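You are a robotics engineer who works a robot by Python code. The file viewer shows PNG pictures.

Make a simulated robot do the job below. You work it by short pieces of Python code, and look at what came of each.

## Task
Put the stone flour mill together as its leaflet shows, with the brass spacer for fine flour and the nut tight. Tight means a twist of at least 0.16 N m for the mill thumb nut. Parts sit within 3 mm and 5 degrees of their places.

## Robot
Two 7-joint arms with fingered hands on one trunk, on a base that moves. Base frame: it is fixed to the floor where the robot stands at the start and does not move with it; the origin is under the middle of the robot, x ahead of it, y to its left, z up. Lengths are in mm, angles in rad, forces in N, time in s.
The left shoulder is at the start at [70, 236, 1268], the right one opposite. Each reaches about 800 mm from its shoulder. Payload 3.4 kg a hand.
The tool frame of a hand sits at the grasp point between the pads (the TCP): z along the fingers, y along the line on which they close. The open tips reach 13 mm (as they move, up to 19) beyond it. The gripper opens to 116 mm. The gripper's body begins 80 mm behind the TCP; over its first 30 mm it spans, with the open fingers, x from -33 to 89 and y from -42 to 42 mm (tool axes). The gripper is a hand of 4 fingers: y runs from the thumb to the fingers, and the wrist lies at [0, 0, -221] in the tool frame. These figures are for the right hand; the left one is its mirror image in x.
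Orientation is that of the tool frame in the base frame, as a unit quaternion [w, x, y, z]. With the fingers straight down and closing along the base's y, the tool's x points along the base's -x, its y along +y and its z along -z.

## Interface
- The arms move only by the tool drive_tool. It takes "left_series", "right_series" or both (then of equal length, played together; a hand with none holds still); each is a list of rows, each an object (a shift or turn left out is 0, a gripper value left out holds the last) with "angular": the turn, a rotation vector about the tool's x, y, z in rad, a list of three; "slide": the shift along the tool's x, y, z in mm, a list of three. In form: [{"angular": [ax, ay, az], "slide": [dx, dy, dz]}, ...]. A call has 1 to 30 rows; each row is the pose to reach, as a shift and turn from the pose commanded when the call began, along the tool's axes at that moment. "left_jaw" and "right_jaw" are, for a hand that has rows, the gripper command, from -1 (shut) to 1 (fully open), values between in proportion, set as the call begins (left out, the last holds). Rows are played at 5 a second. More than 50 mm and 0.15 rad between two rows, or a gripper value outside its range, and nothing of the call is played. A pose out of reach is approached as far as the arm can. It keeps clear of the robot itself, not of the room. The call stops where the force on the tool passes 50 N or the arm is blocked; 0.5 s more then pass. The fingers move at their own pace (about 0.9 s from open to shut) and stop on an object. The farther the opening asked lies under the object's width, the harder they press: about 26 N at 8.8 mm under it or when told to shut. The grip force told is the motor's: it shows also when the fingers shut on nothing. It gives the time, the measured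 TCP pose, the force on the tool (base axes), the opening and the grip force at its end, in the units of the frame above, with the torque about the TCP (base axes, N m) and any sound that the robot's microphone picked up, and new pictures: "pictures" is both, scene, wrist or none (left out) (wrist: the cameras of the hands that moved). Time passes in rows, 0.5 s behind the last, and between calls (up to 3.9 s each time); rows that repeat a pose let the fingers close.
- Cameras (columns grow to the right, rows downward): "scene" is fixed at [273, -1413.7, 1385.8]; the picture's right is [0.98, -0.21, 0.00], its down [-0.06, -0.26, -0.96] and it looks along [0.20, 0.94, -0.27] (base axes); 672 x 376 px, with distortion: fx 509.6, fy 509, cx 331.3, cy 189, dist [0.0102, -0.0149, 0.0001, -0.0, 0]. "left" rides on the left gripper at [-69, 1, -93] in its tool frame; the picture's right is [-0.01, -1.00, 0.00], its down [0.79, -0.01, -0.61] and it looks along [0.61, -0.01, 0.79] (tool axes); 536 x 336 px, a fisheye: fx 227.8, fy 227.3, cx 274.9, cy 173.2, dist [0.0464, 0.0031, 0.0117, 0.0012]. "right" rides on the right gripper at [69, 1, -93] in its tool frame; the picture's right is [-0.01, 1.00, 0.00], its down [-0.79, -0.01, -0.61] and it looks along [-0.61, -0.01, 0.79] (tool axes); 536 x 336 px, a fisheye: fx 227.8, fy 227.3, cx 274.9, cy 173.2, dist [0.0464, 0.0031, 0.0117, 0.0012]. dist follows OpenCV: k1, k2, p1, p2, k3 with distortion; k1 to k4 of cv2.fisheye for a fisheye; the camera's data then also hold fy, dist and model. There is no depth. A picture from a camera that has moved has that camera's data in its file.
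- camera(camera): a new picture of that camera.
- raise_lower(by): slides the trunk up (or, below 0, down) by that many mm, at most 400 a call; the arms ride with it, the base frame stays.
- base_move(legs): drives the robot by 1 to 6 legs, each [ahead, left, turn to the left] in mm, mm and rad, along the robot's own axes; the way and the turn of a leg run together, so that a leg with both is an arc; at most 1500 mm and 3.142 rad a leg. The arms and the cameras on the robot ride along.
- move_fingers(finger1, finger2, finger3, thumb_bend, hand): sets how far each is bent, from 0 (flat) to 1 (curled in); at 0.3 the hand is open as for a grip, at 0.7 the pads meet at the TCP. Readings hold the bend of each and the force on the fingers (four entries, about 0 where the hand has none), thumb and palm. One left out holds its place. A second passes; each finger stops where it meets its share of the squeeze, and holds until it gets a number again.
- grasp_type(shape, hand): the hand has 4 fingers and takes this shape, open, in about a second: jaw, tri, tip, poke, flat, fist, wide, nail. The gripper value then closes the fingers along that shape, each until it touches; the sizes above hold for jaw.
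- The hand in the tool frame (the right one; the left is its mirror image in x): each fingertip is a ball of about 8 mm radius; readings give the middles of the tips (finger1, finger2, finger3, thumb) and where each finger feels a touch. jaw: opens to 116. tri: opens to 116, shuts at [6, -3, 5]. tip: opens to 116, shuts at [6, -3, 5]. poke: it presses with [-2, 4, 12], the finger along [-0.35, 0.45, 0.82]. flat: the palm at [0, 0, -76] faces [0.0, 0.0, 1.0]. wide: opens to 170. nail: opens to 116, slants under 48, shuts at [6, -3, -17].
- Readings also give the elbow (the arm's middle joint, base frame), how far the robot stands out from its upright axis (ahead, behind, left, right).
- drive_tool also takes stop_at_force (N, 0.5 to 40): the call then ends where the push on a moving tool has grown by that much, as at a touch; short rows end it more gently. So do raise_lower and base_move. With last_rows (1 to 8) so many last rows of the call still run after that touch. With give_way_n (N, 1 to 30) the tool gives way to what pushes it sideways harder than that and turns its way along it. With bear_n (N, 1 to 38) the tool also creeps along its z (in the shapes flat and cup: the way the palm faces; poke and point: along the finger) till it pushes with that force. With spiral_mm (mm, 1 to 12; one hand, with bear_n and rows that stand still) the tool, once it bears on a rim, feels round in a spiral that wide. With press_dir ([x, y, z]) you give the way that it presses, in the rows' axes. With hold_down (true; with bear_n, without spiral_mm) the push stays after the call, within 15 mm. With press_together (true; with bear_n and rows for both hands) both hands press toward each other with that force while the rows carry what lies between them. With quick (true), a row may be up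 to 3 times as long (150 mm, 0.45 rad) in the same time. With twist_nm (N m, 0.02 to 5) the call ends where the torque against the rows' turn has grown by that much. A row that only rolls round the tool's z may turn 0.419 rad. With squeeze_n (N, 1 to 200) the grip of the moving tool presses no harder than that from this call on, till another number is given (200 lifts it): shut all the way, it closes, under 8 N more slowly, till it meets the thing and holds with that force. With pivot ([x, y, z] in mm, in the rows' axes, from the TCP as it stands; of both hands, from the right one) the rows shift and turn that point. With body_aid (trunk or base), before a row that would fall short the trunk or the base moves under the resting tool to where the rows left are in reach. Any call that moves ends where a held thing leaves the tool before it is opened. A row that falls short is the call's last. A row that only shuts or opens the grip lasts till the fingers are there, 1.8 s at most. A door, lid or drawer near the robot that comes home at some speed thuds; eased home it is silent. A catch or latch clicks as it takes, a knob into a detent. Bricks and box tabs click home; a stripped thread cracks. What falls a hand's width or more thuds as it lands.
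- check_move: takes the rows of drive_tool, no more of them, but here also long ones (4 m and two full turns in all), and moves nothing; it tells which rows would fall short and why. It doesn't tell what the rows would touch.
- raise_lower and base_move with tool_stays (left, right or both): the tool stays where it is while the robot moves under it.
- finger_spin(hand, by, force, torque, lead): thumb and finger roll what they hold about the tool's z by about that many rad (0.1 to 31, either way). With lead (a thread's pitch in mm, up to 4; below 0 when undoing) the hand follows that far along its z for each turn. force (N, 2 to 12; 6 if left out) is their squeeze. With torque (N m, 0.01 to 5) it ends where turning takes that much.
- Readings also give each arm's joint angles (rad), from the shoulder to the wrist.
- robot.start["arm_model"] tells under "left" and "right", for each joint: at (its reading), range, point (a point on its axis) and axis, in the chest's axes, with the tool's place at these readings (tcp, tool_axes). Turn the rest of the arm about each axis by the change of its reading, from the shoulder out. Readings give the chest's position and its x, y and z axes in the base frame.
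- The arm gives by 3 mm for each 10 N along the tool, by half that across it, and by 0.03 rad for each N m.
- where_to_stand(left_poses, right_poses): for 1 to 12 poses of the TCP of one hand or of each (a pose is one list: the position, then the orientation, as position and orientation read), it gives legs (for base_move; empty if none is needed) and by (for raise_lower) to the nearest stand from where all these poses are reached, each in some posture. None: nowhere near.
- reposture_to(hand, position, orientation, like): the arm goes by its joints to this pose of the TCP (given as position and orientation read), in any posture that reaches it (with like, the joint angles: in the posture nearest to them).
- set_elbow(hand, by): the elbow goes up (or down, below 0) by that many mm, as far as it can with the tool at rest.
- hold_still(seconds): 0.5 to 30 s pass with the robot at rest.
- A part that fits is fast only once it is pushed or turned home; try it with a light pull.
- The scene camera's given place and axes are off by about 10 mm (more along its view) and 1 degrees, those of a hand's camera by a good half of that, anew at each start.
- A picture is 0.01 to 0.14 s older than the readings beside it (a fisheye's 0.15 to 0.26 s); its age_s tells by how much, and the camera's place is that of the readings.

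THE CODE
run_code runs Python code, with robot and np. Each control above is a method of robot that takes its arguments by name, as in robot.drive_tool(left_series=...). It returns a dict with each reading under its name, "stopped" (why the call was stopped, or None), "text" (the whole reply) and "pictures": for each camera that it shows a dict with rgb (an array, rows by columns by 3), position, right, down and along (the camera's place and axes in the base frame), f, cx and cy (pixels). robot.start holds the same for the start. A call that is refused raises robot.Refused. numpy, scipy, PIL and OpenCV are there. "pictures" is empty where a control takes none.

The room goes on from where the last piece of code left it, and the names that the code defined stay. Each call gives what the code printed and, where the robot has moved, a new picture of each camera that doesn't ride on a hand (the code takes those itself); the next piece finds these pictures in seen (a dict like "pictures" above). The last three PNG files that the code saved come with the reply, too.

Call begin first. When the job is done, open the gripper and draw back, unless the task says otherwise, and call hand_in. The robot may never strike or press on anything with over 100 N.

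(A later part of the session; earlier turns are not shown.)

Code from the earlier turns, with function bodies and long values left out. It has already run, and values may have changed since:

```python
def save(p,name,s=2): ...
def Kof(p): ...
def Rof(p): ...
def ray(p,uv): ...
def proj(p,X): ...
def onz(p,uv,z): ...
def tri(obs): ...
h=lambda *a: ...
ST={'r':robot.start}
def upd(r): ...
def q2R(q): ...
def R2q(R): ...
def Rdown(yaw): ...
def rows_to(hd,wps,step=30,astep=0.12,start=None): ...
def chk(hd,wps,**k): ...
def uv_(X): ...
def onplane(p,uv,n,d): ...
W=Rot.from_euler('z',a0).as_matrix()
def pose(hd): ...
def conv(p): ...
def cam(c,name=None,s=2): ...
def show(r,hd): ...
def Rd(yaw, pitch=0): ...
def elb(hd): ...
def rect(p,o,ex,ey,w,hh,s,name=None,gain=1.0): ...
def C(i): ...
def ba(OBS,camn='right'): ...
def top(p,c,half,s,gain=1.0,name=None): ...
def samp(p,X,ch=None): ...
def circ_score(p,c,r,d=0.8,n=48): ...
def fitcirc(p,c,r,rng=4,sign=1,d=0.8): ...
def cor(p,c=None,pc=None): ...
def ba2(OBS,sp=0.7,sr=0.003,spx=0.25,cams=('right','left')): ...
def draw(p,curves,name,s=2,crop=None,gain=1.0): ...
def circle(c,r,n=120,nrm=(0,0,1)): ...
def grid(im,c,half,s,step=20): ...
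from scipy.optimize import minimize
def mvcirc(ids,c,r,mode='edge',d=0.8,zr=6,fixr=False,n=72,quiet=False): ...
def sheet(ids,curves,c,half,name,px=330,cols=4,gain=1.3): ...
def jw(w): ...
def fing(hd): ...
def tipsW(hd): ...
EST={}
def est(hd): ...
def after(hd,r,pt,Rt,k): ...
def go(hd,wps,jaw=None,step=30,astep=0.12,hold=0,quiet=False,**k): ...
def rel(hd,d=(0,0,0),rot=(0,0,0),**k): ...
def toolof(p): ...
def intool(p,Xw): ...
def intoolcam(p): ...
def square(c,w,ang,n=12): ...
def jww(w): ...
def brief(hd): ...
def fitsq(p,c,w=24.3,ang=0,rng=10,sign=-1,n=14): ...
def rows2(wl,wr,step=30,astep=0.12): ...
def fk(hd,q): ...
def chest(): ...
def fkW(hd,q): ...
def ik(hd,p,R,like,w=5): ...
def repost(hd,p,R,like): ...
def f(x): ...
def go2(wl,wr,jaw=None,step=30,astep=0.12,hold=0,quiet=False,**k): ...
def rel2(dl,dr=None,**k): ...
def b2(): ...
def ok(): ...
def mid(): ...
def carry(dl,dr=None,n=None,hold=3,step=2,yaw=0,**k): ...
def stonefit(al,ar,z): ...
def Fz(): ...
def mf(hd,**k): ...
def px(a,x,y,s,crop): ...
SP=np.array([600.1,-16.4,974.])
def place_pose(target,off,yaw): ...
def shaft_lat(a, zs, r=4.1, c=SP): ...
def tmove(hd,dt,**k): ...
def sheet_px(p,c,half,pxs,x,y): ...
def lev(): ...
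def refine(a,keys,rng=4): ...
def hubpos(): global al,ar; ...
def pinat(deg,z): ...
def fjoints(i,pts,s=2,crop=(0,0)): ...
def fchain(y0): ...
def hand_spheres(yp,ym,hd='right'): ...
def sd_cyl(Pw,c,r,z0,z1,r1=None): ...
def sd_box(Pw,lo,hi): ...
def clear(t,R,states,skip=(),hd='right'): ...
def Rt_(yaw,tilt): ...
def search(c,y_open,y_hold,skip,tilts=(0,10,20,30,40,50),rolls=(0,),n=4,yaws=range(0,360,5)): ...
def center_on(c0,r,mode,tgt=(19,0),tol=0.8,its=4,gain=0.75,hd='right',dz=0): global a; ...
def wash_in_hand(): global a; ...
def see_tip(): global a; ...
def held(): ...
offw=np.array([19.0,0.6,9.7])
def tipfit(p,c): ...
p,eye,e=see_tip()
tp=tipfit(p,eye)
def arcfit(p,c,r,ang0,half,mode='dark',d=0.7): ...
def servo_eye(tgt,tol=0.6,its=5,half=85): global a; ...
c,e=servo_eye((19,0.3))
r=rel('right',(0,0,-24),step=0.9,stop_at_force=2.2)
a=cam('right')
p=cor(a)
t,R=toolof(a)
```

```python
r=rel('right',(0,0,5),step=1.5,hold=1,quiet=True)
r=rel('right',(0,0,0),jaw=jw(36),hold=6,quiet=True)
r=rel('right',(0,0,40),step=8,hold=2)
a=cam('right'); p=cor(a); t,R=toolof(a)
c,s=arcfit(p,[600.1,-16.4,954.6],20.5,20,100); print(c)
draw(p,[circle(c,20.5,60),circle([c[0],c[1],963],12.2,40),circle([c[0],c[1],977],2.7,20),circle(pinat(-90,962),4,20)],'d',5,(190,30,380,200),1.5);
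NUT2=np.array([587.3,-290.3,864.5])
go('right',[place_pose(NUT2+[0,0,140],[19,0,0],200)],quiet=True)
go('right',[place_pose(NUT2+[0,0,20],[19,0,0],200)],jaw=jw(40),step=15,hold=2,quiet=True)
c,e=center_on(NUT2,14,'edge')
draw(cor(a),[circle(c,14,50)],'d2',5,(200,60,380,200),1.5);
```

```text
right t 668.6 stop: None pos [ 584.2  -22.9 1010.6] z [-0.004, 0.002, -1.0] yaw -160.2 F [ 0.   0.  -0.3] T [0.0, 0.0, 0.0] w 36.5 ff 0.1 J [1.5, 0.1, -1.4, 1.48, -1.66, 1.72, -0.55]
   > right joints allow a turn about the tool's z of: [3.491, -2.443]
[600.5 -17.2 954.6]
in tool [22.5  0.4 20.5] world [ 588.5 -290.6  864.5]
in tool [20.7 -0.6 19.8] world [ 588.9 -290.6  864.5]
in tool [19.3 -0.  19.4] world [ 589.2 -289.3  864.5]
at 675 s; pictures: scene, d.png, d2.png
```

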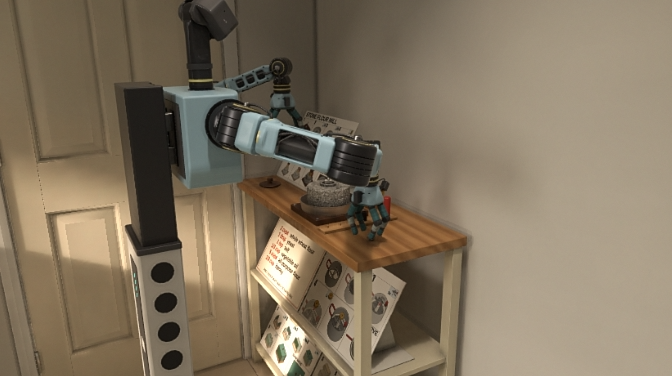

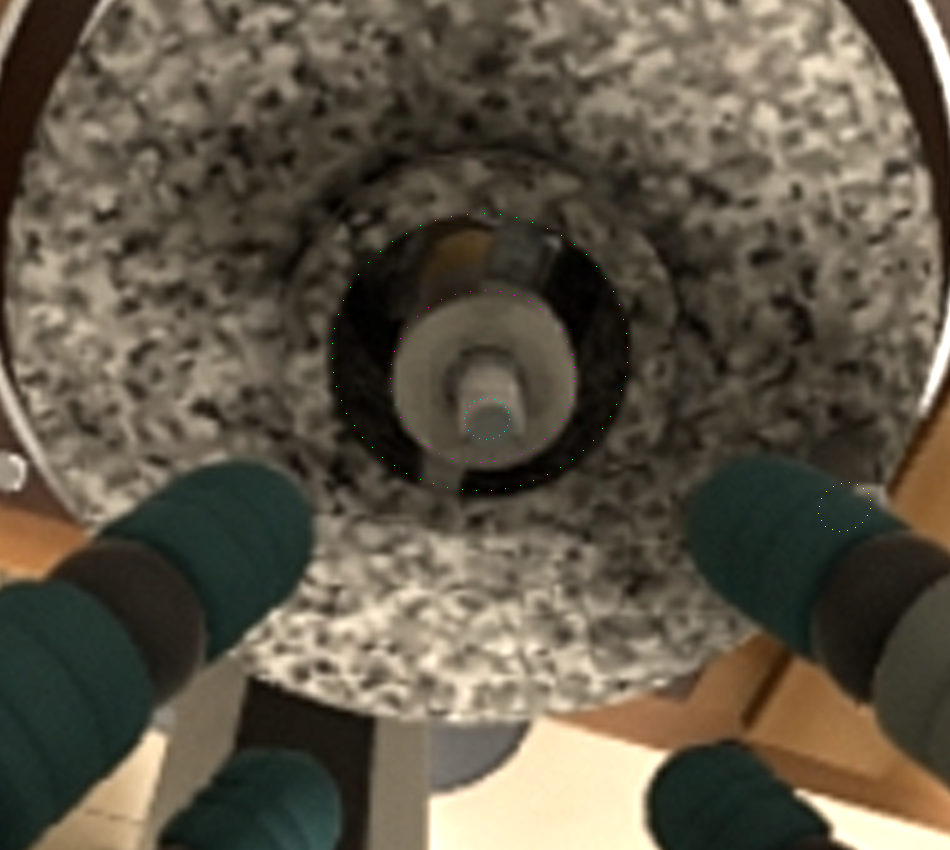

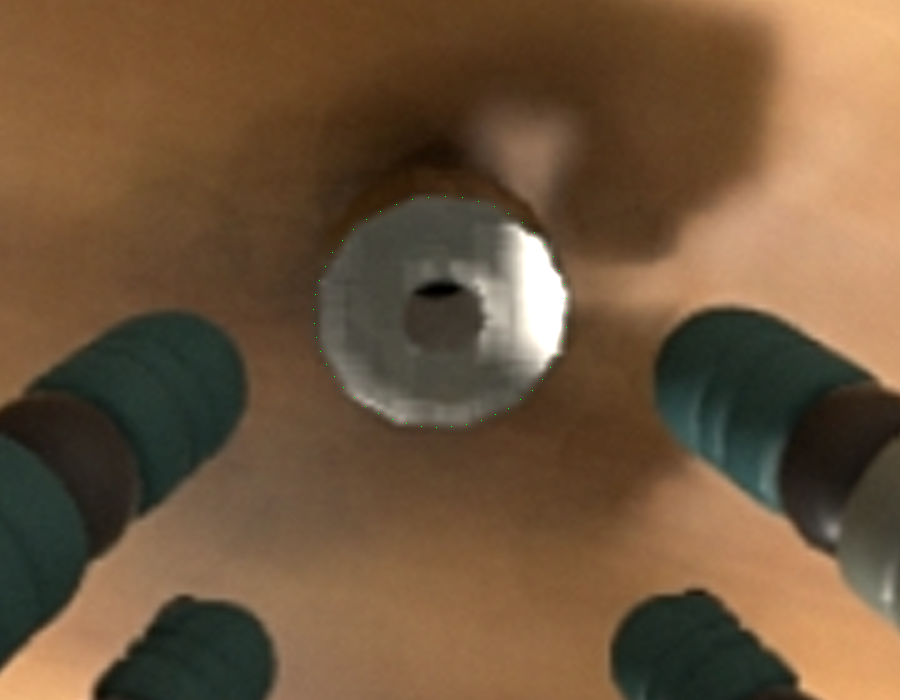

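```python
r=rel('right',(0,0,-14),step=3,stop_at_force=2.5,hold=1,quiet=True)
r=rel('right',(0,0,-10),step=0.8,stop_at_force=2)
r=rel('right',(0,0,1.5),hold=2,quiet=True)
c,e=center_on(NUT2,14,'edge',tol=0.6,its=4,gain=0.6)
r=rel('right',(0,0,0),jaw=-1,squeeze_n=7,hold=11); fing('right')
r=rel('right',(0,0,0),jaw=-1,squeeze_n=12,hold=4,quiet=True)
r=rel('right',(0,0,14),step=2,hold=3); fing('right')
a=cam('right'); q=intoolcam(a); c=mvcirc([q],[19,0,-e[2]],14,'edge',0.6,zr=0,fixr=True); b=mvcirc([q],c[:3],4.5,'edge',0.5,zr=0)
draw(q,[circle(c[:3],14,50),circle(c[:3]-[0,0,14],14,50),circle(c[:3]-[0,0,14],4.5,30)],'d',5,(200,80,380,220),1.5);
```

```text
right t 679.4 stop: stopped in row 12 (right hand): the force on the tool changed by as much as was asked; the commanded pose now lies on the row's line, as far along as the tool got pos [ 572.8 -296.7  863.7] z [0.002, -0.002, -1.0] yaw -160.2 F [-0.1  0.1  1.2] T [-0.03, 0.05, 0.02] w 40.9 ff 0.0 J [1.21, 0.99, -1.52, 1.95, -1.85, 1.41, -0.94]
   > right joints allow a turn about the tool's z of: [4.014, -2.094]
   > stopped in row 12 (right hand): the force on the tool changed by as much as was asked; the commanded pose now lies on the row's line, as far along as the tool got
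in tool [16.6  0.1  1. ] world [ 588.4 -290.7  864.5]
in tool [17.7  0.1  2.4] world [ 587.9 -291.   864.5]
in tool [18.2  0.1  2.3] world [ 588.3 -290.8  864.5]
in tool [19.7  0.9  1. ] world [ 588.7 -290.3  864.5]
in tool [19.8  0.8  2.2] world [ 589.2 -290.9  864.5]
right t 686.0 stop: None pos [ 570.4 -296.3  865.6] z [0.004, 0.0, -1.0] yaw -160.2 F [ 0.1 -0.  -0.5] T [0.01, 0.03, 0.0] w 15.8 ff 7.3 J [1.21, 1.0, -1.52, 1.96, -1.85, 1.41, -0.94]
   > right joints allow a turn about the tool's z of: [4.014, -2.094]
bend [0.62, 0.71, 0.71, 0.62] ff [5.9, 0.1, 0.0, 0.0, 5.9, 0.1] tips [[19.5, 20.7, 3.5], [-18.8, 4.5, 3.5], [-19.0, -5.6, 3.6], [19.0, -18.7, 4.5]] {'right_touch': [[18.4, 14.3, 3.8], None, None, [17.8, -12.9, 4.0]]}
right t 689.2 stop: None pos [ 569.4 -298.6  878.5] z [0.004, 0.0, -1.0] yaw -160.2 F [-0.9 -0.1 -0.6] T [-0.02, 0.05, 0.03] w 15.9 ff 11.4 J [1.23, 1.01, -1.5, 1.98, -1.83, 1.44, -0.94]
   > right joints allow a turn about the tool's z of: [4.014, -2.094]
bend [0.62, 0.72, 0.71, 0.62] ff [10.9, 0.0, 0.0, 0.0, 10.9, 0.0] tips [[18.7, 19.7, 3.6], [-18.8, 4.5, 3.5], [-19.0, -5.6, 3.6], [18.8, -18.0, 4.0]] {'right_touch': [[19.2, 15.1, 3.9], None, None, [17.4, -13.1, 3.8]]}
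circ [19.8 -1.3 -2.2 14. ] -0.709
circ [19.8 -1.8 -2.2  4.5] -0.546
at 689 s; pictures: scene, d.png
```

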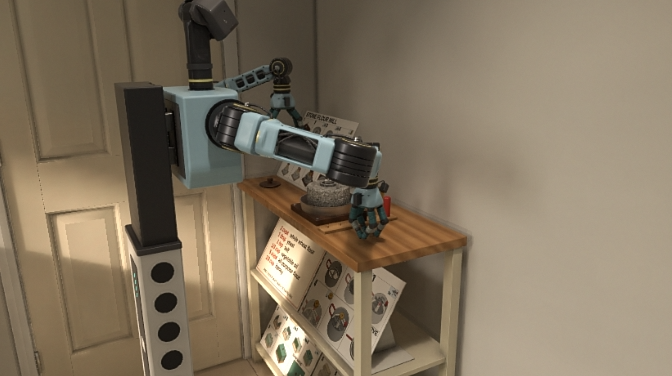

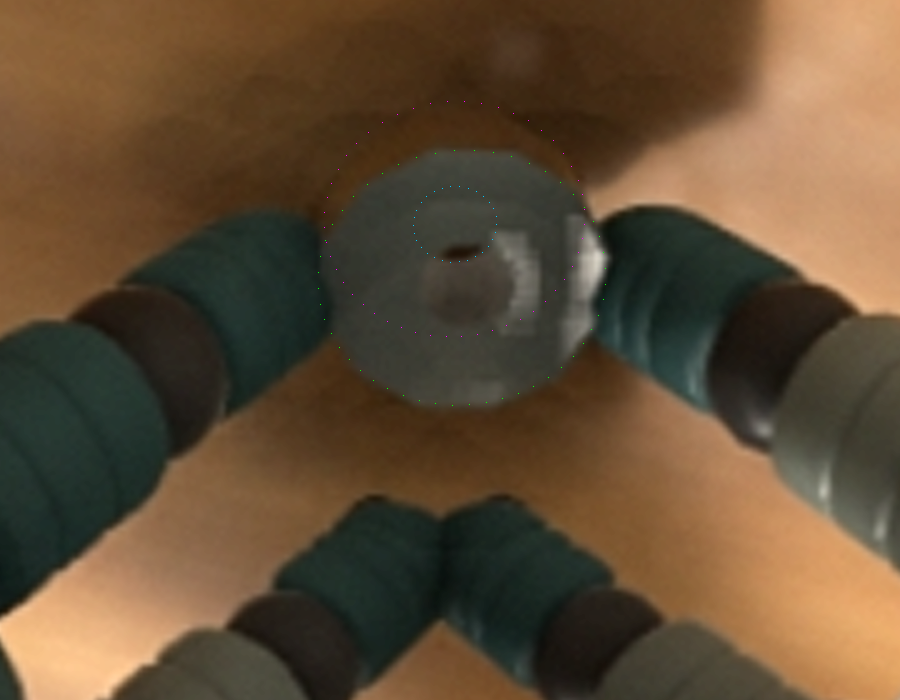

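```python
offn=np.array([19.8,1.5,16.])
r=rel('right',(0,0,140),step=10,quiet=True); print(held(),r['stopped'])
r=go('right',[place_pose(SP+[0,0,30],offn,255)],step=14,quiet=True); print(held(),r['stopped'])
r=go('right',[place_pose(SP+[0,0,30],offn,315)],astep=0.1,hold=1); print(held(),r['stopped'])
r=go('right',[place_pose(SP+[0,0,8],offn,315)],step=4,hold=2,stop_at_force=2)
c,e=servo_eye((19.8,1.2),half=80)
p=cor(a); t,R=toolof(a)
draw(p,[circle(c,20.5,60),circle([c[0],c[1],977],2.7,20),circle([c[0],c[1],963],12.2,40),circle(t+R@np.array([19.8,1.5,2.2]),14,40)],'d',5,(190,50,380,220),1.5);
```

```text
True None
True None
right t 699.7 stop: None pos [ 613.7  -31.7 1022. ] z [-0.002, -0.008, -1.0] yaw -45.2 F [-0.6  0.6 -0.7] T [-0.01, -0.02, -0.01] w 14.8 ff 11.7 J [1.56, 0.08, -1.42, 1.34, -1.62, 1.72, -2.67]
   > right joints allow a turn about the tool's z of: [5.76, -0.175]
True None
right t 701.7 stop: None pos [ 614.3  -31.6 1000.4] z [0.003, 0.001, -1.0] yaw -44.7 F [ 0.1  0.5 -0.3] T [0.01, -0.0, -0.01] w 14.8 ff 11.7 J [1.52, 0.09, -1.45, 1.35, -1.64, 1.67, -2.67]
   > right joints allow a turn about the tool's z of: [5.76, -0.175]
spindle in tool [20.1  0.3 27.1] 0.77
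spindle in tool [20.2  0.9 26.8] 0.74
at 702 s; pictures: scene, d.png
```

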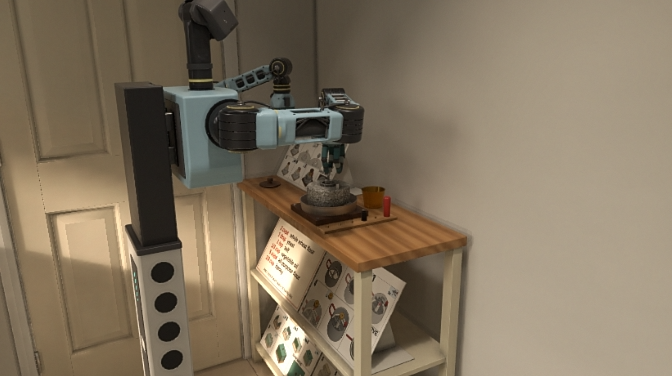

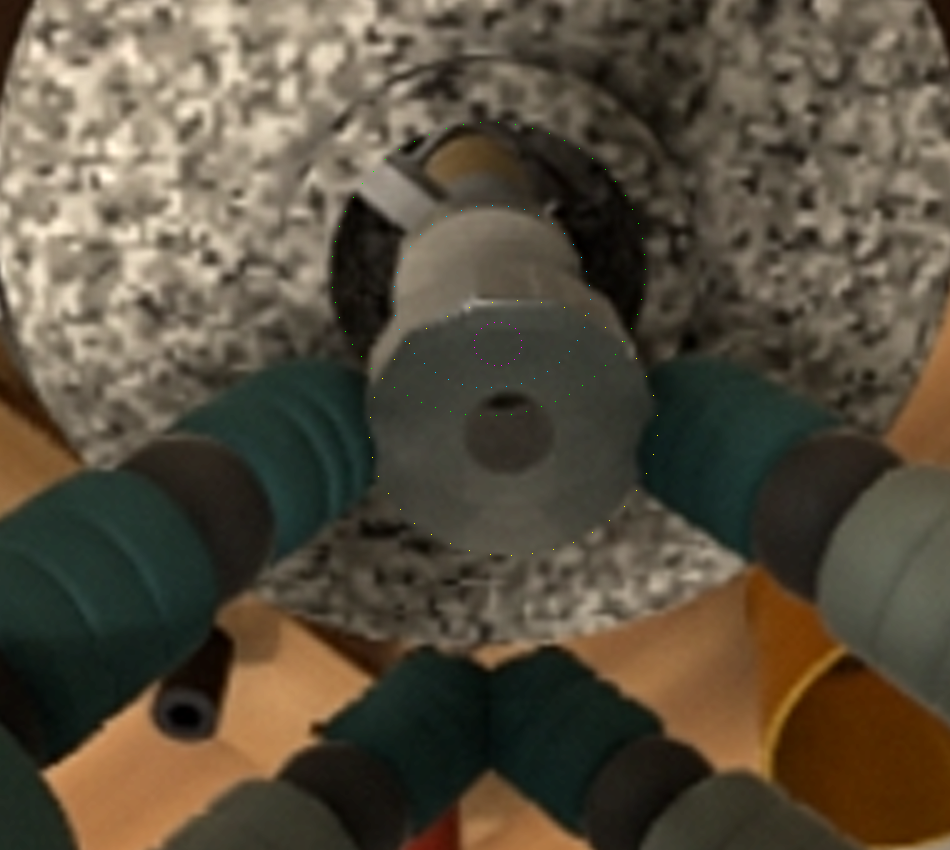

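```python
r=rel('right',(0,0,-18),step=0.7,stop_at_force=2.2); fing('right')
def nutview(name='d'):
    global a
    a=cam('right'); p=cor(a); t,R=toolof(a); ang=np.degrees(np.arctan2(R[1,0],R[0,0]))
    c,s=arcfit(p,[600.1,-16.4,954.6],20.5,ang,75); print('tool',t,'axis in tool',intool(a,[c[0],c[1],977]),round(s,2))
    draw(p,[circle(c,20.5,60),circle([c[0],c[1],977],2.7,20),circle([c[0],c[1],963],12.2,40),circle(t+R@np.array([19.8,1.5,2.2]),14,40)],name,5,(190,50,380,220),1.5)
nutview()
```

```text
right t 707.6 stop: stopped in row 24 (right hand): the force on the tool changed by as much as was asked; the commanded pose now lies on the row's line, as far along as the tool got pos [613.8 -31.8 986.2] z [0.0, 0.0, -1.0] yaw -44.7 F [ 1.  -0.8 -1.3] T [-0.03, -0.04, -0.01] w 14.8 ff 12.0 J [1.5, 0.09, -1.47, 1.36, -1.66, 1.65, -2.67]
   > right joints allow a turn about the tool's z of: [5.76, -0.175]
   > stopped in row 24 (right hand): the force on the tool changed by as much as was asked; the commanded pose now lies on the row's line, as far along as the tool got
bend [0.62, 0.72, 0.71, 0.62] ff [10.4, 0.1, 0.0, 0.0, 11.1, 0.0] tips [[18.7, 19.7, 3.6], [-18.8, 4.5, 3.5], [-19.0, -5.6, 3.6], [18.1, -19.4, 4.3]] {'right_touch': [[19.3, 14.4, 3.9], None, None, [17.8, -13.3, 3.2]]}
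tool [613.3 -31.2 985.8] axis in tool [20.9  1.2  8.7] 0.68
at 708 s; pictures: scene, d.png
```

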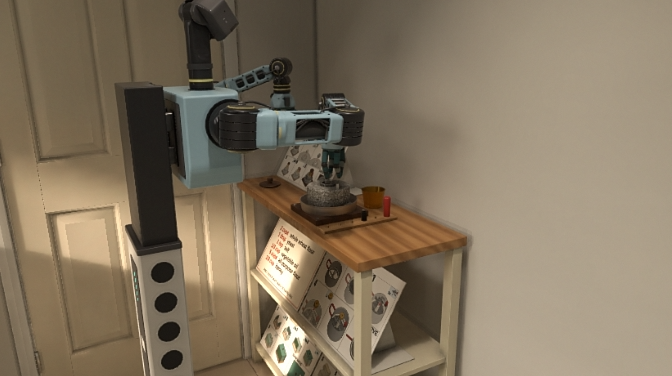

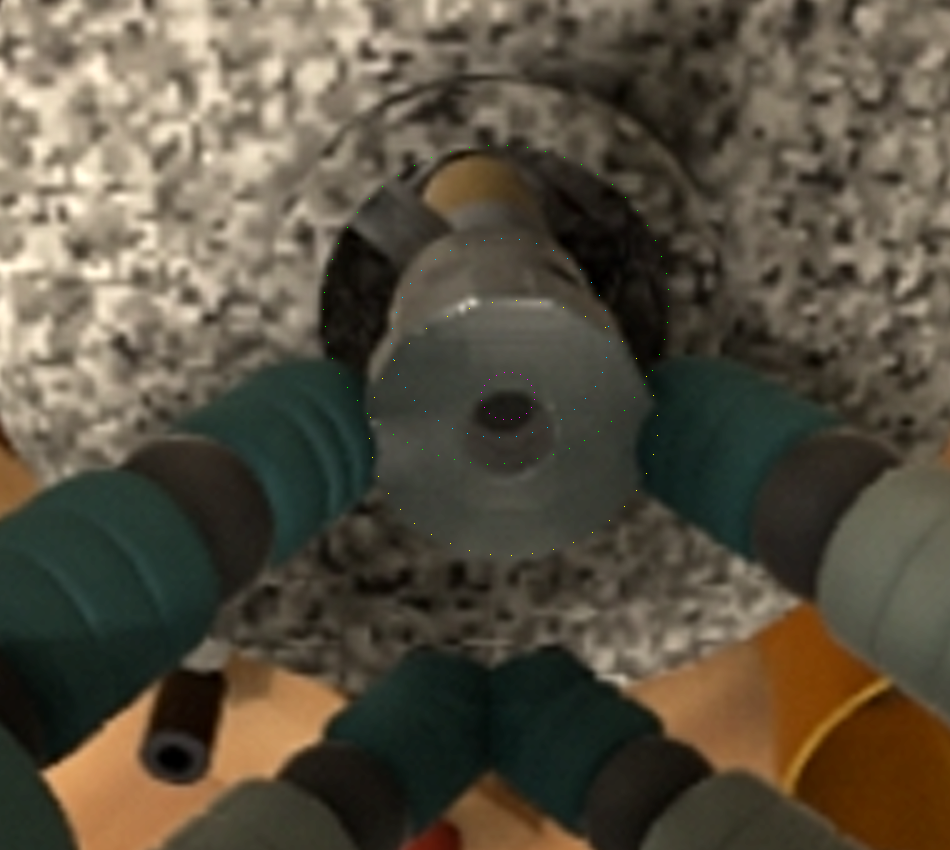

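```python
def turn(ang,piv=(19.8,1.5,0),step=0.12,dz=0,hold=1,quiet=False,**k):
    n=int(np.ceil(abs(ang)/step)); rows=[{'slide':[0,0,dz*min(i,n)/n],'angular':[0,0,ang*min(i,n)/n]} for i in range(1,n+hold+1)]
    if piv is not None: k['pivot']=[float(x) for x in piv]
    r=upd(robot.drive_tool(right_series=rows,**k)); EST.pop('right',None)
    if not quiet:
        show(r,'right'); print('   ff',r['right_finger forces'],'touch',r.get('right_touch'))
    return r
r=turn(1.2,bear_n=3)
nutview('d1')
if not r['stopped']:
    r=turn(1.2,bear_n=3)
    nutview('d2')
```

```text
right t 710.4 stop: None pos [590.8 -35.2 983.6] z [0.001, -0.002, -1.0] yaw -113.6 F [ 2.4 -4.6  2.2] T [0.02, -0.05, -0.05] w 14.5 ff 11.1 J [1.47, 0.13, -1.45, 1.48, -1.68, 1.67, -1.39]
   > right joints allow a turn about the tool's z of: [4.538, -1.571]
   ff [13.3, 0.0, 0.0, 0.1, 9.4, 0.0] touch [[19.0, 15.9, 5.3], None, None, [18.3, -12.1, 4.3]]
tool [589.8 -34.5 983.5] axis in tool [20.9  1.8  6.5] 0.89
right t 713.2 stop: None pos [580.2 -14.3 983.3] z [0.008, 0.001, -1.0] yaw 177.5 F [ 0.5 -3.5  3. ] T [-0.06, -0.06, -0.03] w 14.9 ff 12.4 J [1.45, 0.07, -1.43, 1.46, -1.71, 1.69, -0.15]
   > right joints allow a turn about the tool's z of: [3.316, -2.793]
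   ff [12.6, 0.0, 0.0, 0.0, 9.4, 0.0] touch [[19.3, 15.8, 4.3], None, None, [18.9, -10.9, 4.1]]
tool [579.7 -14.2 983. ] axis in tool [21.3  2.3  6.1] 0.69
at 713 s; pictures: scene, d1.png, d2.png
```

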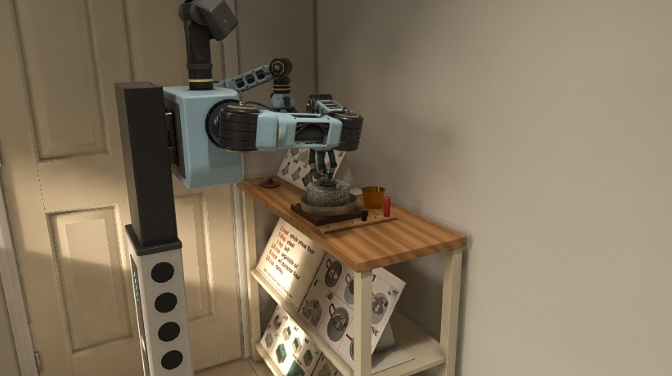

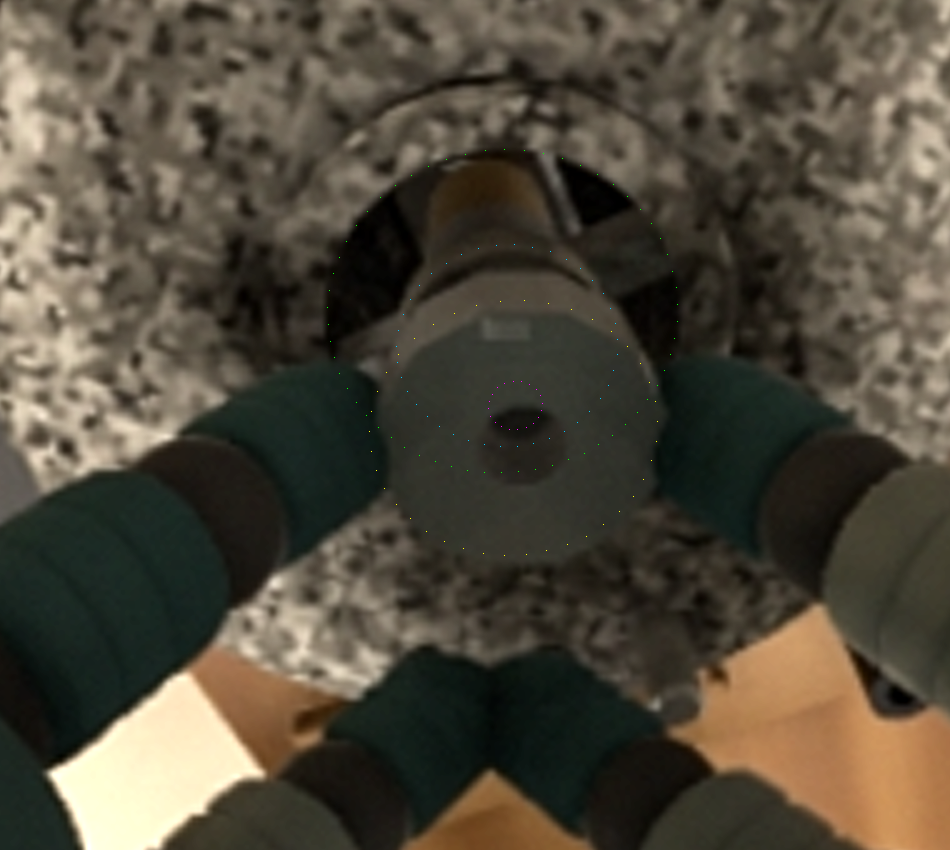

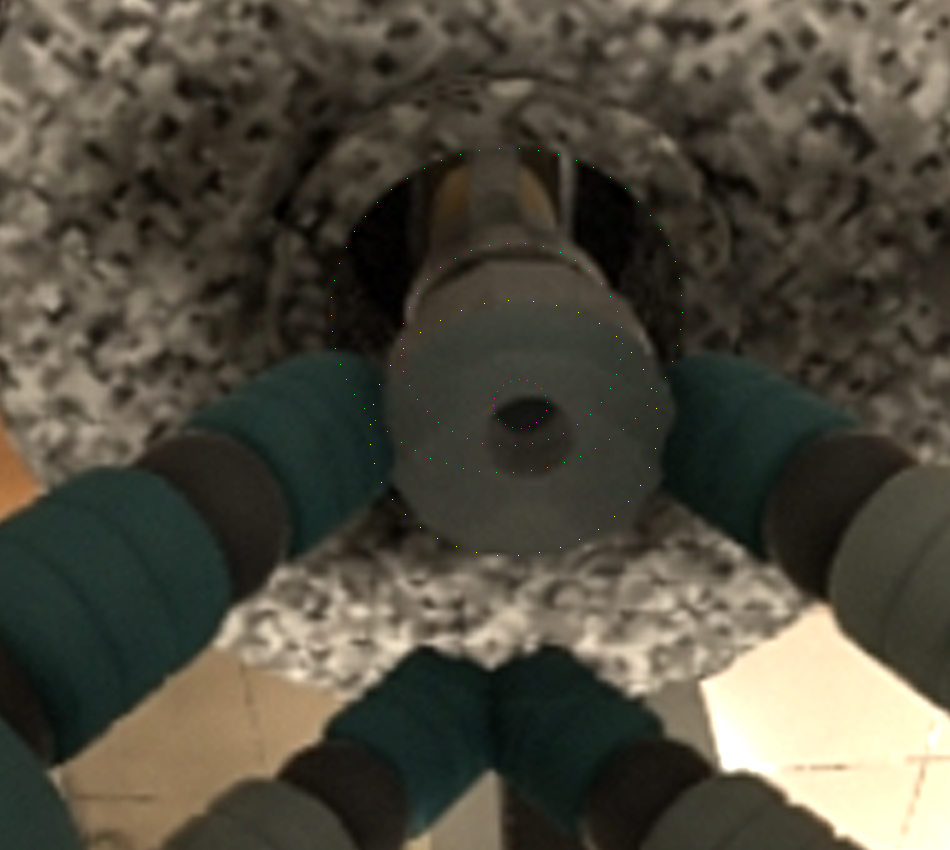

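```python
def Fw(): return W.T@np.array(ST['r']['right_ft_force'])
def relax(k=0.25):
    f=Fw()*[1,1,0]
    if np.linalg.norm(f)>2: rel('right',f*k,quiet=True)
relax()
r=turn(1.3,bear_n=3); relax()
r=turn(1.3,bear_n=3); relax()
nutview('d1')
r=rel('right',(0,0,5),step=0.5,stop_at_force=6,hold=1); fing('right')
nutview('d2')
```

```text
right t 716.5 stop: None pos [596.8   2.5 981.4] z [-0.004, -0.001, -1.0] yaw 103.0 F [1.4 0.6 1.9] T [-0.0, -0.04, 0.06] w 15.4 ff 11.6 J [1.43, -0.02, -1.39, 1.31, -1.75, 1.7, 1.07]
   > right joints allow a turn about the tool's z of: [1.92, -4.014]
   ff [10.6, 0.0, 0.0, 0.0, 11.5, 0.0] touch [[19.1, 14.8, 3.7], None, None, [19.1, -13.2, 4.2]]
right t 719.3 stop: None pos [618.8  -7.6 980.3] z [-0.008, -0.001, -1.0] yaw 28.8 F [1.7 2.6 1.8] T [-0.0, 0.03, 0.02] w 15.8 ff 11.7 J [1.4, -0.01, -1.34, 1.24, -1.8, 1.73, 2.29]
   > right joints allow a turn about the tool's z of: [0.698, -5.236]
   ff [11.6, 0.0, 0.1, 0.0, 11.1, 0.1] touch [[17.8, 13.5, 4.2], None, None, [18.7, -12.3, 3.6]]
tool [617.8  -9.  982.3] axis in tool [17.5  4.   5.3] 0.39
right t 723.0 stop: stopped in row 11 (right hand): the force on the tool changed by as much as was asked; the commanded pose now lies on the row's line, as far along as the tool got pos [617.7  -7.5 983.9] z [0.0, -0.002, -1.0] yaw 28.8 F [ 2.1  0.4 -2.4] T [0.01, -0.07, 0.06] w 15.5 ff 12.0 J [1.4, -0.01, -1.34, 1.25, -1.81, 1.73, 2.29]
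   > right joints allow a turn about the tool's z of: [0.698, -5.236]
   > stopped in row 11 (right hand): the force on the tool changed by as much as was asked; the commanded pose now lies on the row's line, as far along as the tool got
bend [0.62, 0.72, 0.71, 0.62] ff [10.2, 0.0, 0.1, 0.1, 11.2, 0.1] tips [[19.5, 19.5, 4.0], [-18.8, 4.5, 3.5], [-19.0, -5.6, 3.6], [19.1, -19.7, 3.4]] {'right_touch': [[18.9, 13.8, 4.3], None, None, [19.3, -12.1, 4.0]]}
tool [618.2  -7.8 984. ] axis in tool [18.6 -0.   7. ] 0.24
at 723 s; pictures: scene, d1.png, d2.png
```

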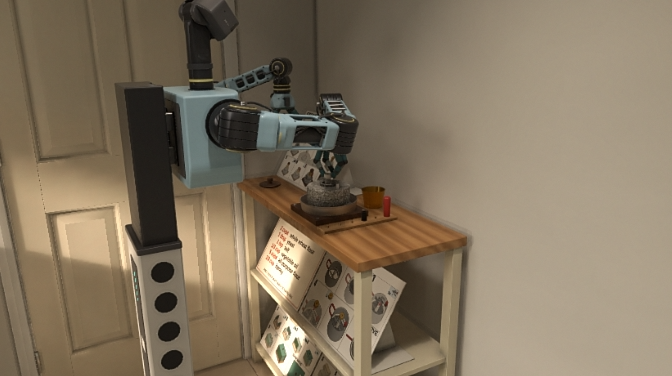

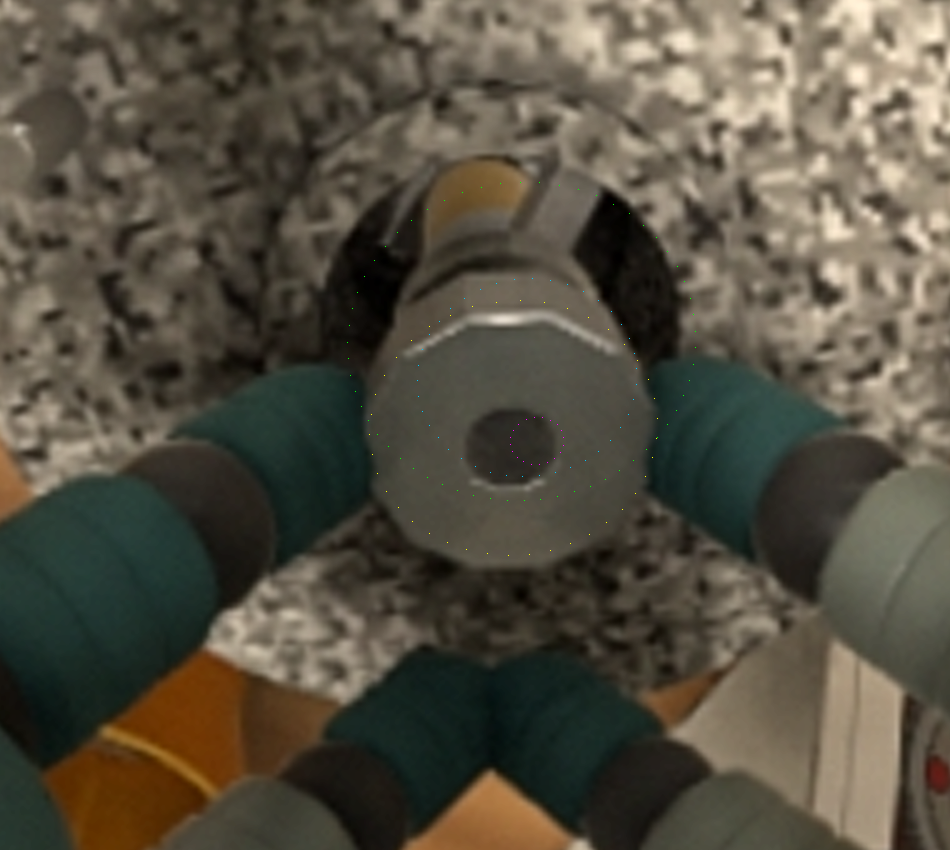

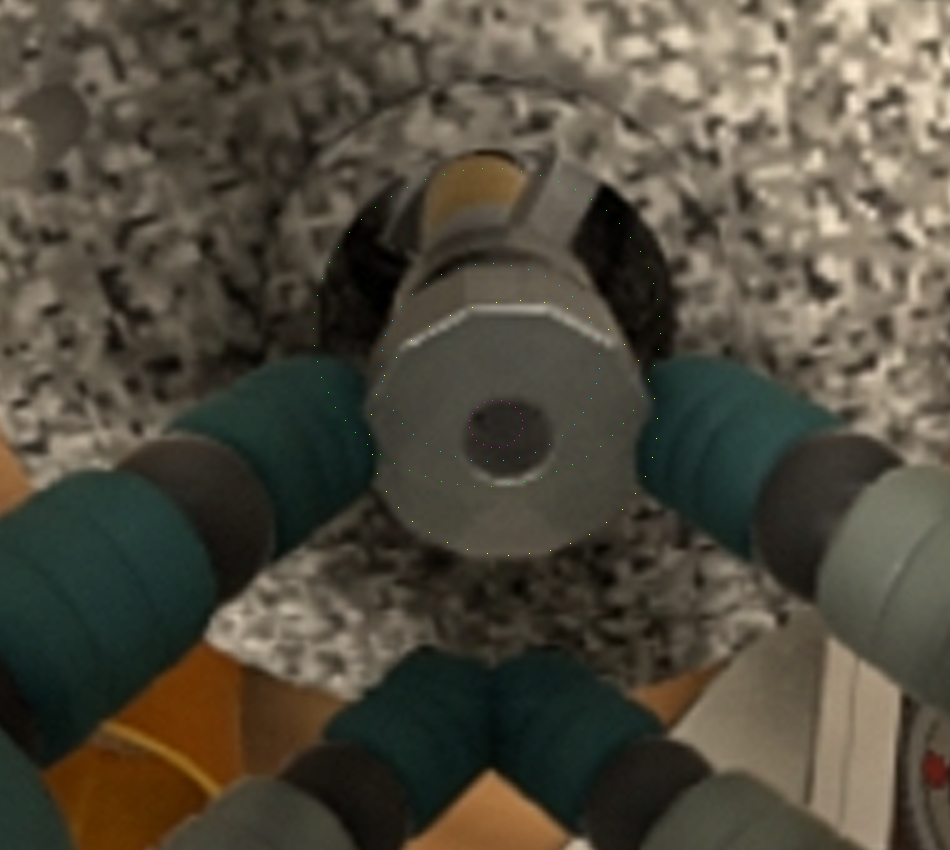

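```python
AX=np.array([600.2,-16.6])
def taxis(piv=(19,0,0)):
    r=ST['r']; p,R=pose('right'); F=W.T@np.array(r['right_ft_force']); T_=W.T@np.array(r['right_torque']); d=R@np.array(piv,float)/1000
    return float((T_-np.cross(d,F))[2])
def nutfit(z):
    global a
    a=cam('right'); p=cor(a); c=mvcirc([p],[AX[0],AX[1],z],13.9,'edge',0.6,zr=0,fixr=True,quiet=True); return c[:3],intool(a,c[:3])
def rewind(ztcp,znut,yaw=315):
    rel('right',(0,0,0),jaw=jw(40),hold=4,quiet=True)
    R=est('right')[1]; y0=np.degrees(np.arctan2(-R[0,1],R[1,1]))%360
    ys=np.linspace(y0,yaw,int(abs(yaw-y0)/14)+2)[1:]
    wps=[place_pose([AX[0],AX[1],ztcp+8],[19,0,0],y) for y in ys]
    k=len(wps)//2
    for part in(wps[:k],wps[k:]):
        if part: go('right',part,astep=0.14,quiet=True)
    go('right',[place_pose([AX[0],AX[1],ztcp],[19,0,0],yaw)],step=3,hold=2,quiet=True)
    for it in range(4):
        c,e=nutfit(znut); err=np.array([e[0]-19,e[1],0]); print('nut in tool',e)
        if np.linalg.norm(err)<0.8: break
        tmove('right',err*0.6,hold=2,quiet=True)
    return c,e
c,e=rewind(980,981)
draw(cor(a),[circle(c,13.9,40),circle([c[0],c[1],977],2.7,20),circle([c[0],c[1],954.6],20.5,60)],'d1',5,(190,50,380,220),1.5)
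r=rel('right',(0,0,0),jaw=-1,squeeze_n=9,hold=8); fing('right')
for k in range(4):
    r=turn(1.3,piv=(19,0,0),dz=0.26,twist_nm=0.15); print('   axis torque',round(taxis(),3))
    if r['stopped']: break
    relax()
nutview('d2')
```

```text
nut in tool [16.6  1.2 -0.9]
nut in tool [17.7  1.3 -1.8]
nut in tool [19.9  1.  -2.3]
nut in tool [18.9 -0.2 -1.3]
right t 741.3 stop: None pos [615.5 -31.3 978.4] z [0.004, 0.002, -1.0] yaw -44.8 F [-0.1 -0.6  0.6] T [-0.01, 0.04, 0.0] w 18.2 ff 5.0 J [1.52, 0.1, -1.51, 1.35, -1.64, 1.61, -2.68]
   > right joints allow a turn about the tool's z of: [5.76, -0.175]
bend [0.63, 0.71, 0.71, 0.6] ff [3.8, 0.0, 0.0, 0.0, 4.0, 0.0] tips [[19.2, 19.2, 3.8], [-18.8, 5.8, 4.3], [-19.5, -6.4, 4.1], [18.9, -21.3, 3.7]] {'right_touch': [[19.4, 12.9, 3.5], None, None, [19.2, -14.7, 3.8]]}
right t 744.4 stop: None pos [592.8 -35.7 978.5] z [-0.0, -0.004, -1.0] yaw -119.5 F [-3.3 -3.9  0.2] T [-0.05, 0.01, 0.04] w 17.7 ff 8.8 J [1.48, 0.14, -1.47, 1.47, -1.68, 1.65, -1.3]
   > right joints allow a turn about the tool's z of: [4.363, -1.571]
   ff [8.1, 0.0, 0.1, 0.0, 9.0, 0.0] touch [[20.2, 11.8, 4.1], None, None, [19.7, -15.3, 3.9]]
   axis torque 0.022
right t 748.3 stop: None pos [581.3 -13.2 978. ] z [0.002, -0.001, -1.0] yaw 166.2 F [-4.7  1.   0.7] T [0.01, 0.06, 0.0] w 16.2 ff 9.0 J [1.45, 0.07, -1.44, 1.44, -1.71, 1.67, 0.03]
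   > right joints allow a turn about the tool's z of: [2.967, -2.967]
   ff [8.5, 0.0, 0.0, 0.1, 7.8, 0.0] touch [[20.2, 13.8, 4.7], None, None, [18.9, -14.4, 4.2]]
   axis torque 0.002
right t 752.2 stop: None pos [600.9   0.6 977.9] z [0.003, -0.0, -1.0] yaw 91.6 F [-2.1  2.5  1. ] T [-0.01, 0.01, 0.02] w 16.1 ff 9.8 J [1.41, -0.01, -1.39, 1.31, -1.78, 1.7, 1.26]
   > right joints allow a turn about the tool's z of: [1.745, -4.189]
   ff [8.5, 0.1, 0.1, 0.1, 7.1, 0.0] touch [[18.9, 13.6, 4.3], None, None, [17.7, -13.9, 3.6]]
   axis torque 0.058
right t 756.1 stop: None pos [617.9 -11.7 979.6] z [-0.0, 0.006, -1.0] yaw 17.2 F [0.9 0.7 0.8] T [0.05, -0.03, 0.01] w 16.9 ff 3.7 J [1.37, 0.0, -1.33, 1.27, -1.84, 1.73, 2.49]
   > right joints allow a turn about the tool's z of: [0.524, -5.411]
   ff [3.1, 0.0, 0.1, 0.1, 3.3, 0.0] touch [[19.2, 13.0, 3.9], None, None, [18.5, -15.1, 3.3]]
   axis torque 0.017
tool [617.2 -11.6 979.2] axis in tool [17.7  1.9  2.2] 0.47
at 756 s; pictures: scene, d1.png, d2.png
```

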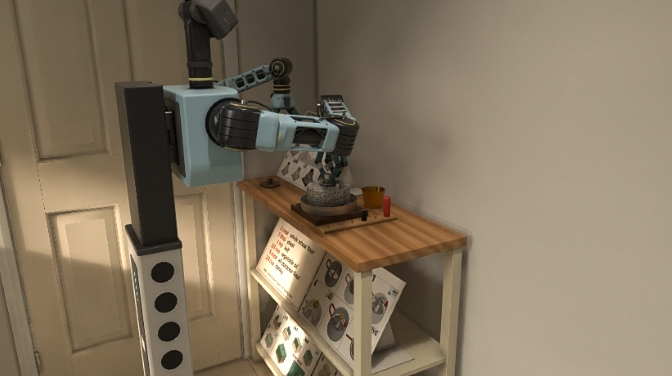

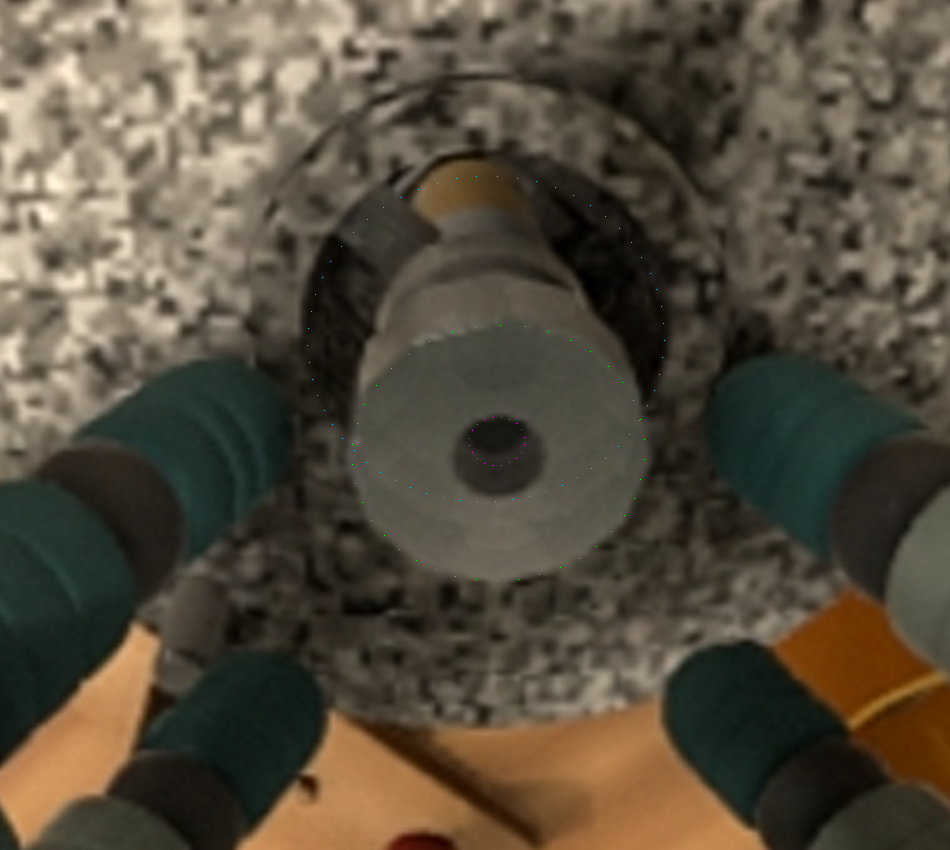

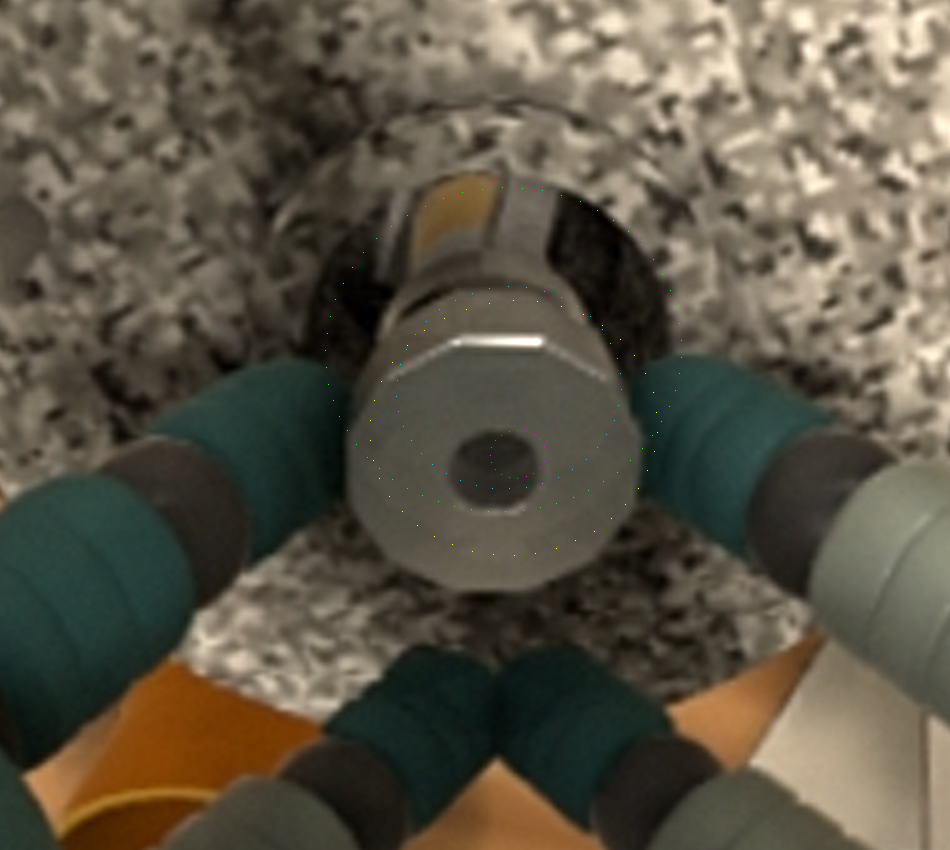

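```python
def stroke(ztcp,znut,sq=10,tw=0.13):
    c,e=rewind(ztcp,znut)
    draw(cor(a),[circle(c,13.9,40),circle([c[0],c[1],977],2.7,20),circle([c[0],c[1],954.6],20.5,60)],'d1',5,(190,50,380,220),1.5)
    r=rel('right',(0,0,0),jaw=-1,squeeze_n=sq,hold=10,quiet=True)
    for k in range(5):
        r=turn(1.04,piv=(19,0,0),dz=0.2,twist_nm=tw,step=0.1,quiet=True); ta=taxis()
        print('t',r['t'],'z',pose('right')[0][2].round(1),'J7',r['right_joint angles'][6],'F',Fw(),'axis torque',round(ta,3),'ff',r['right_finger forces'][0],r['right_finger forces'][4],r['stopped'])
        if r['stopped'] or ta>0.1: return True
        relax()
    return False
hit=stroke(978.5,980)
if not hit: hit=stroke(977.5,979)
nutview('d2')
```

```text
nut in tool [18.1 -0.8 -2.3]
nut in tool [16.9 -0.7 -2.1]
nut in tool [16.7  0.  -1.7]
nut in tool [18.9  0.6 -2.8]
t 777.5 z 975.9 J7 -1.564 F [-1.8  1.5  0.4] axis torque 0.019 ff 8.5 10.6 None
t 780.7 z 976.6 J7 -0.49 F [-5.2  1.  -0.4] axis torque 0.065 ff 8.3 10.7 None
t 784.2 z 976.3 J7 0.536 F [-2.5  3.3  0.6] axis torque 0.058 ff 8.7 10.2 None
t 788.1 z 977.2 J7 1.506 F [ 0.7  1.7 -0.2] axis torque 0.014 ff 9.3 9.6 None
t 791.2 z 976.5 J7 2.487 F [ 1.2  1.  -0.1] axis torque 0.031 ff 9.8 9.5 None
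nut in tool [16.5  1.3 -0.7]
nut in tool [18.  1. -1.]
nut in tool [18.6  0.5 -0.6]
t 811.4 z 977.8 J7 -1.567 F [-2.1 -2.1  0.3] axis torque 0.041 ff 7.9 9.9 None
t 814.5 z 975.7 J7 -0.49 F [-3.2 -0.4  0.3] axis torque -0.009 ff 8.6 10.1 None
t 817.7 z 977.3 J7 0.531 F [-0.8  3.3  0.6] axis torque -0.005 ff 8.9 10.1 None
t 820.7 z 976.8 J7 1.503 F [1.7 0.  0.6] axis torque 0.039 ff 8.5 10.5 None
t 823.5 z 977.3 J7 2.482 F [ 2.3 -1.   0.2] axis torque -0.011 ff 8.5 10.4 None
tool [618.7 -11.8 977.4] axis in tool [18.8  2.5  0.4] 0.44
at 824 s; pictures: scene, d1.png, d2.png
```

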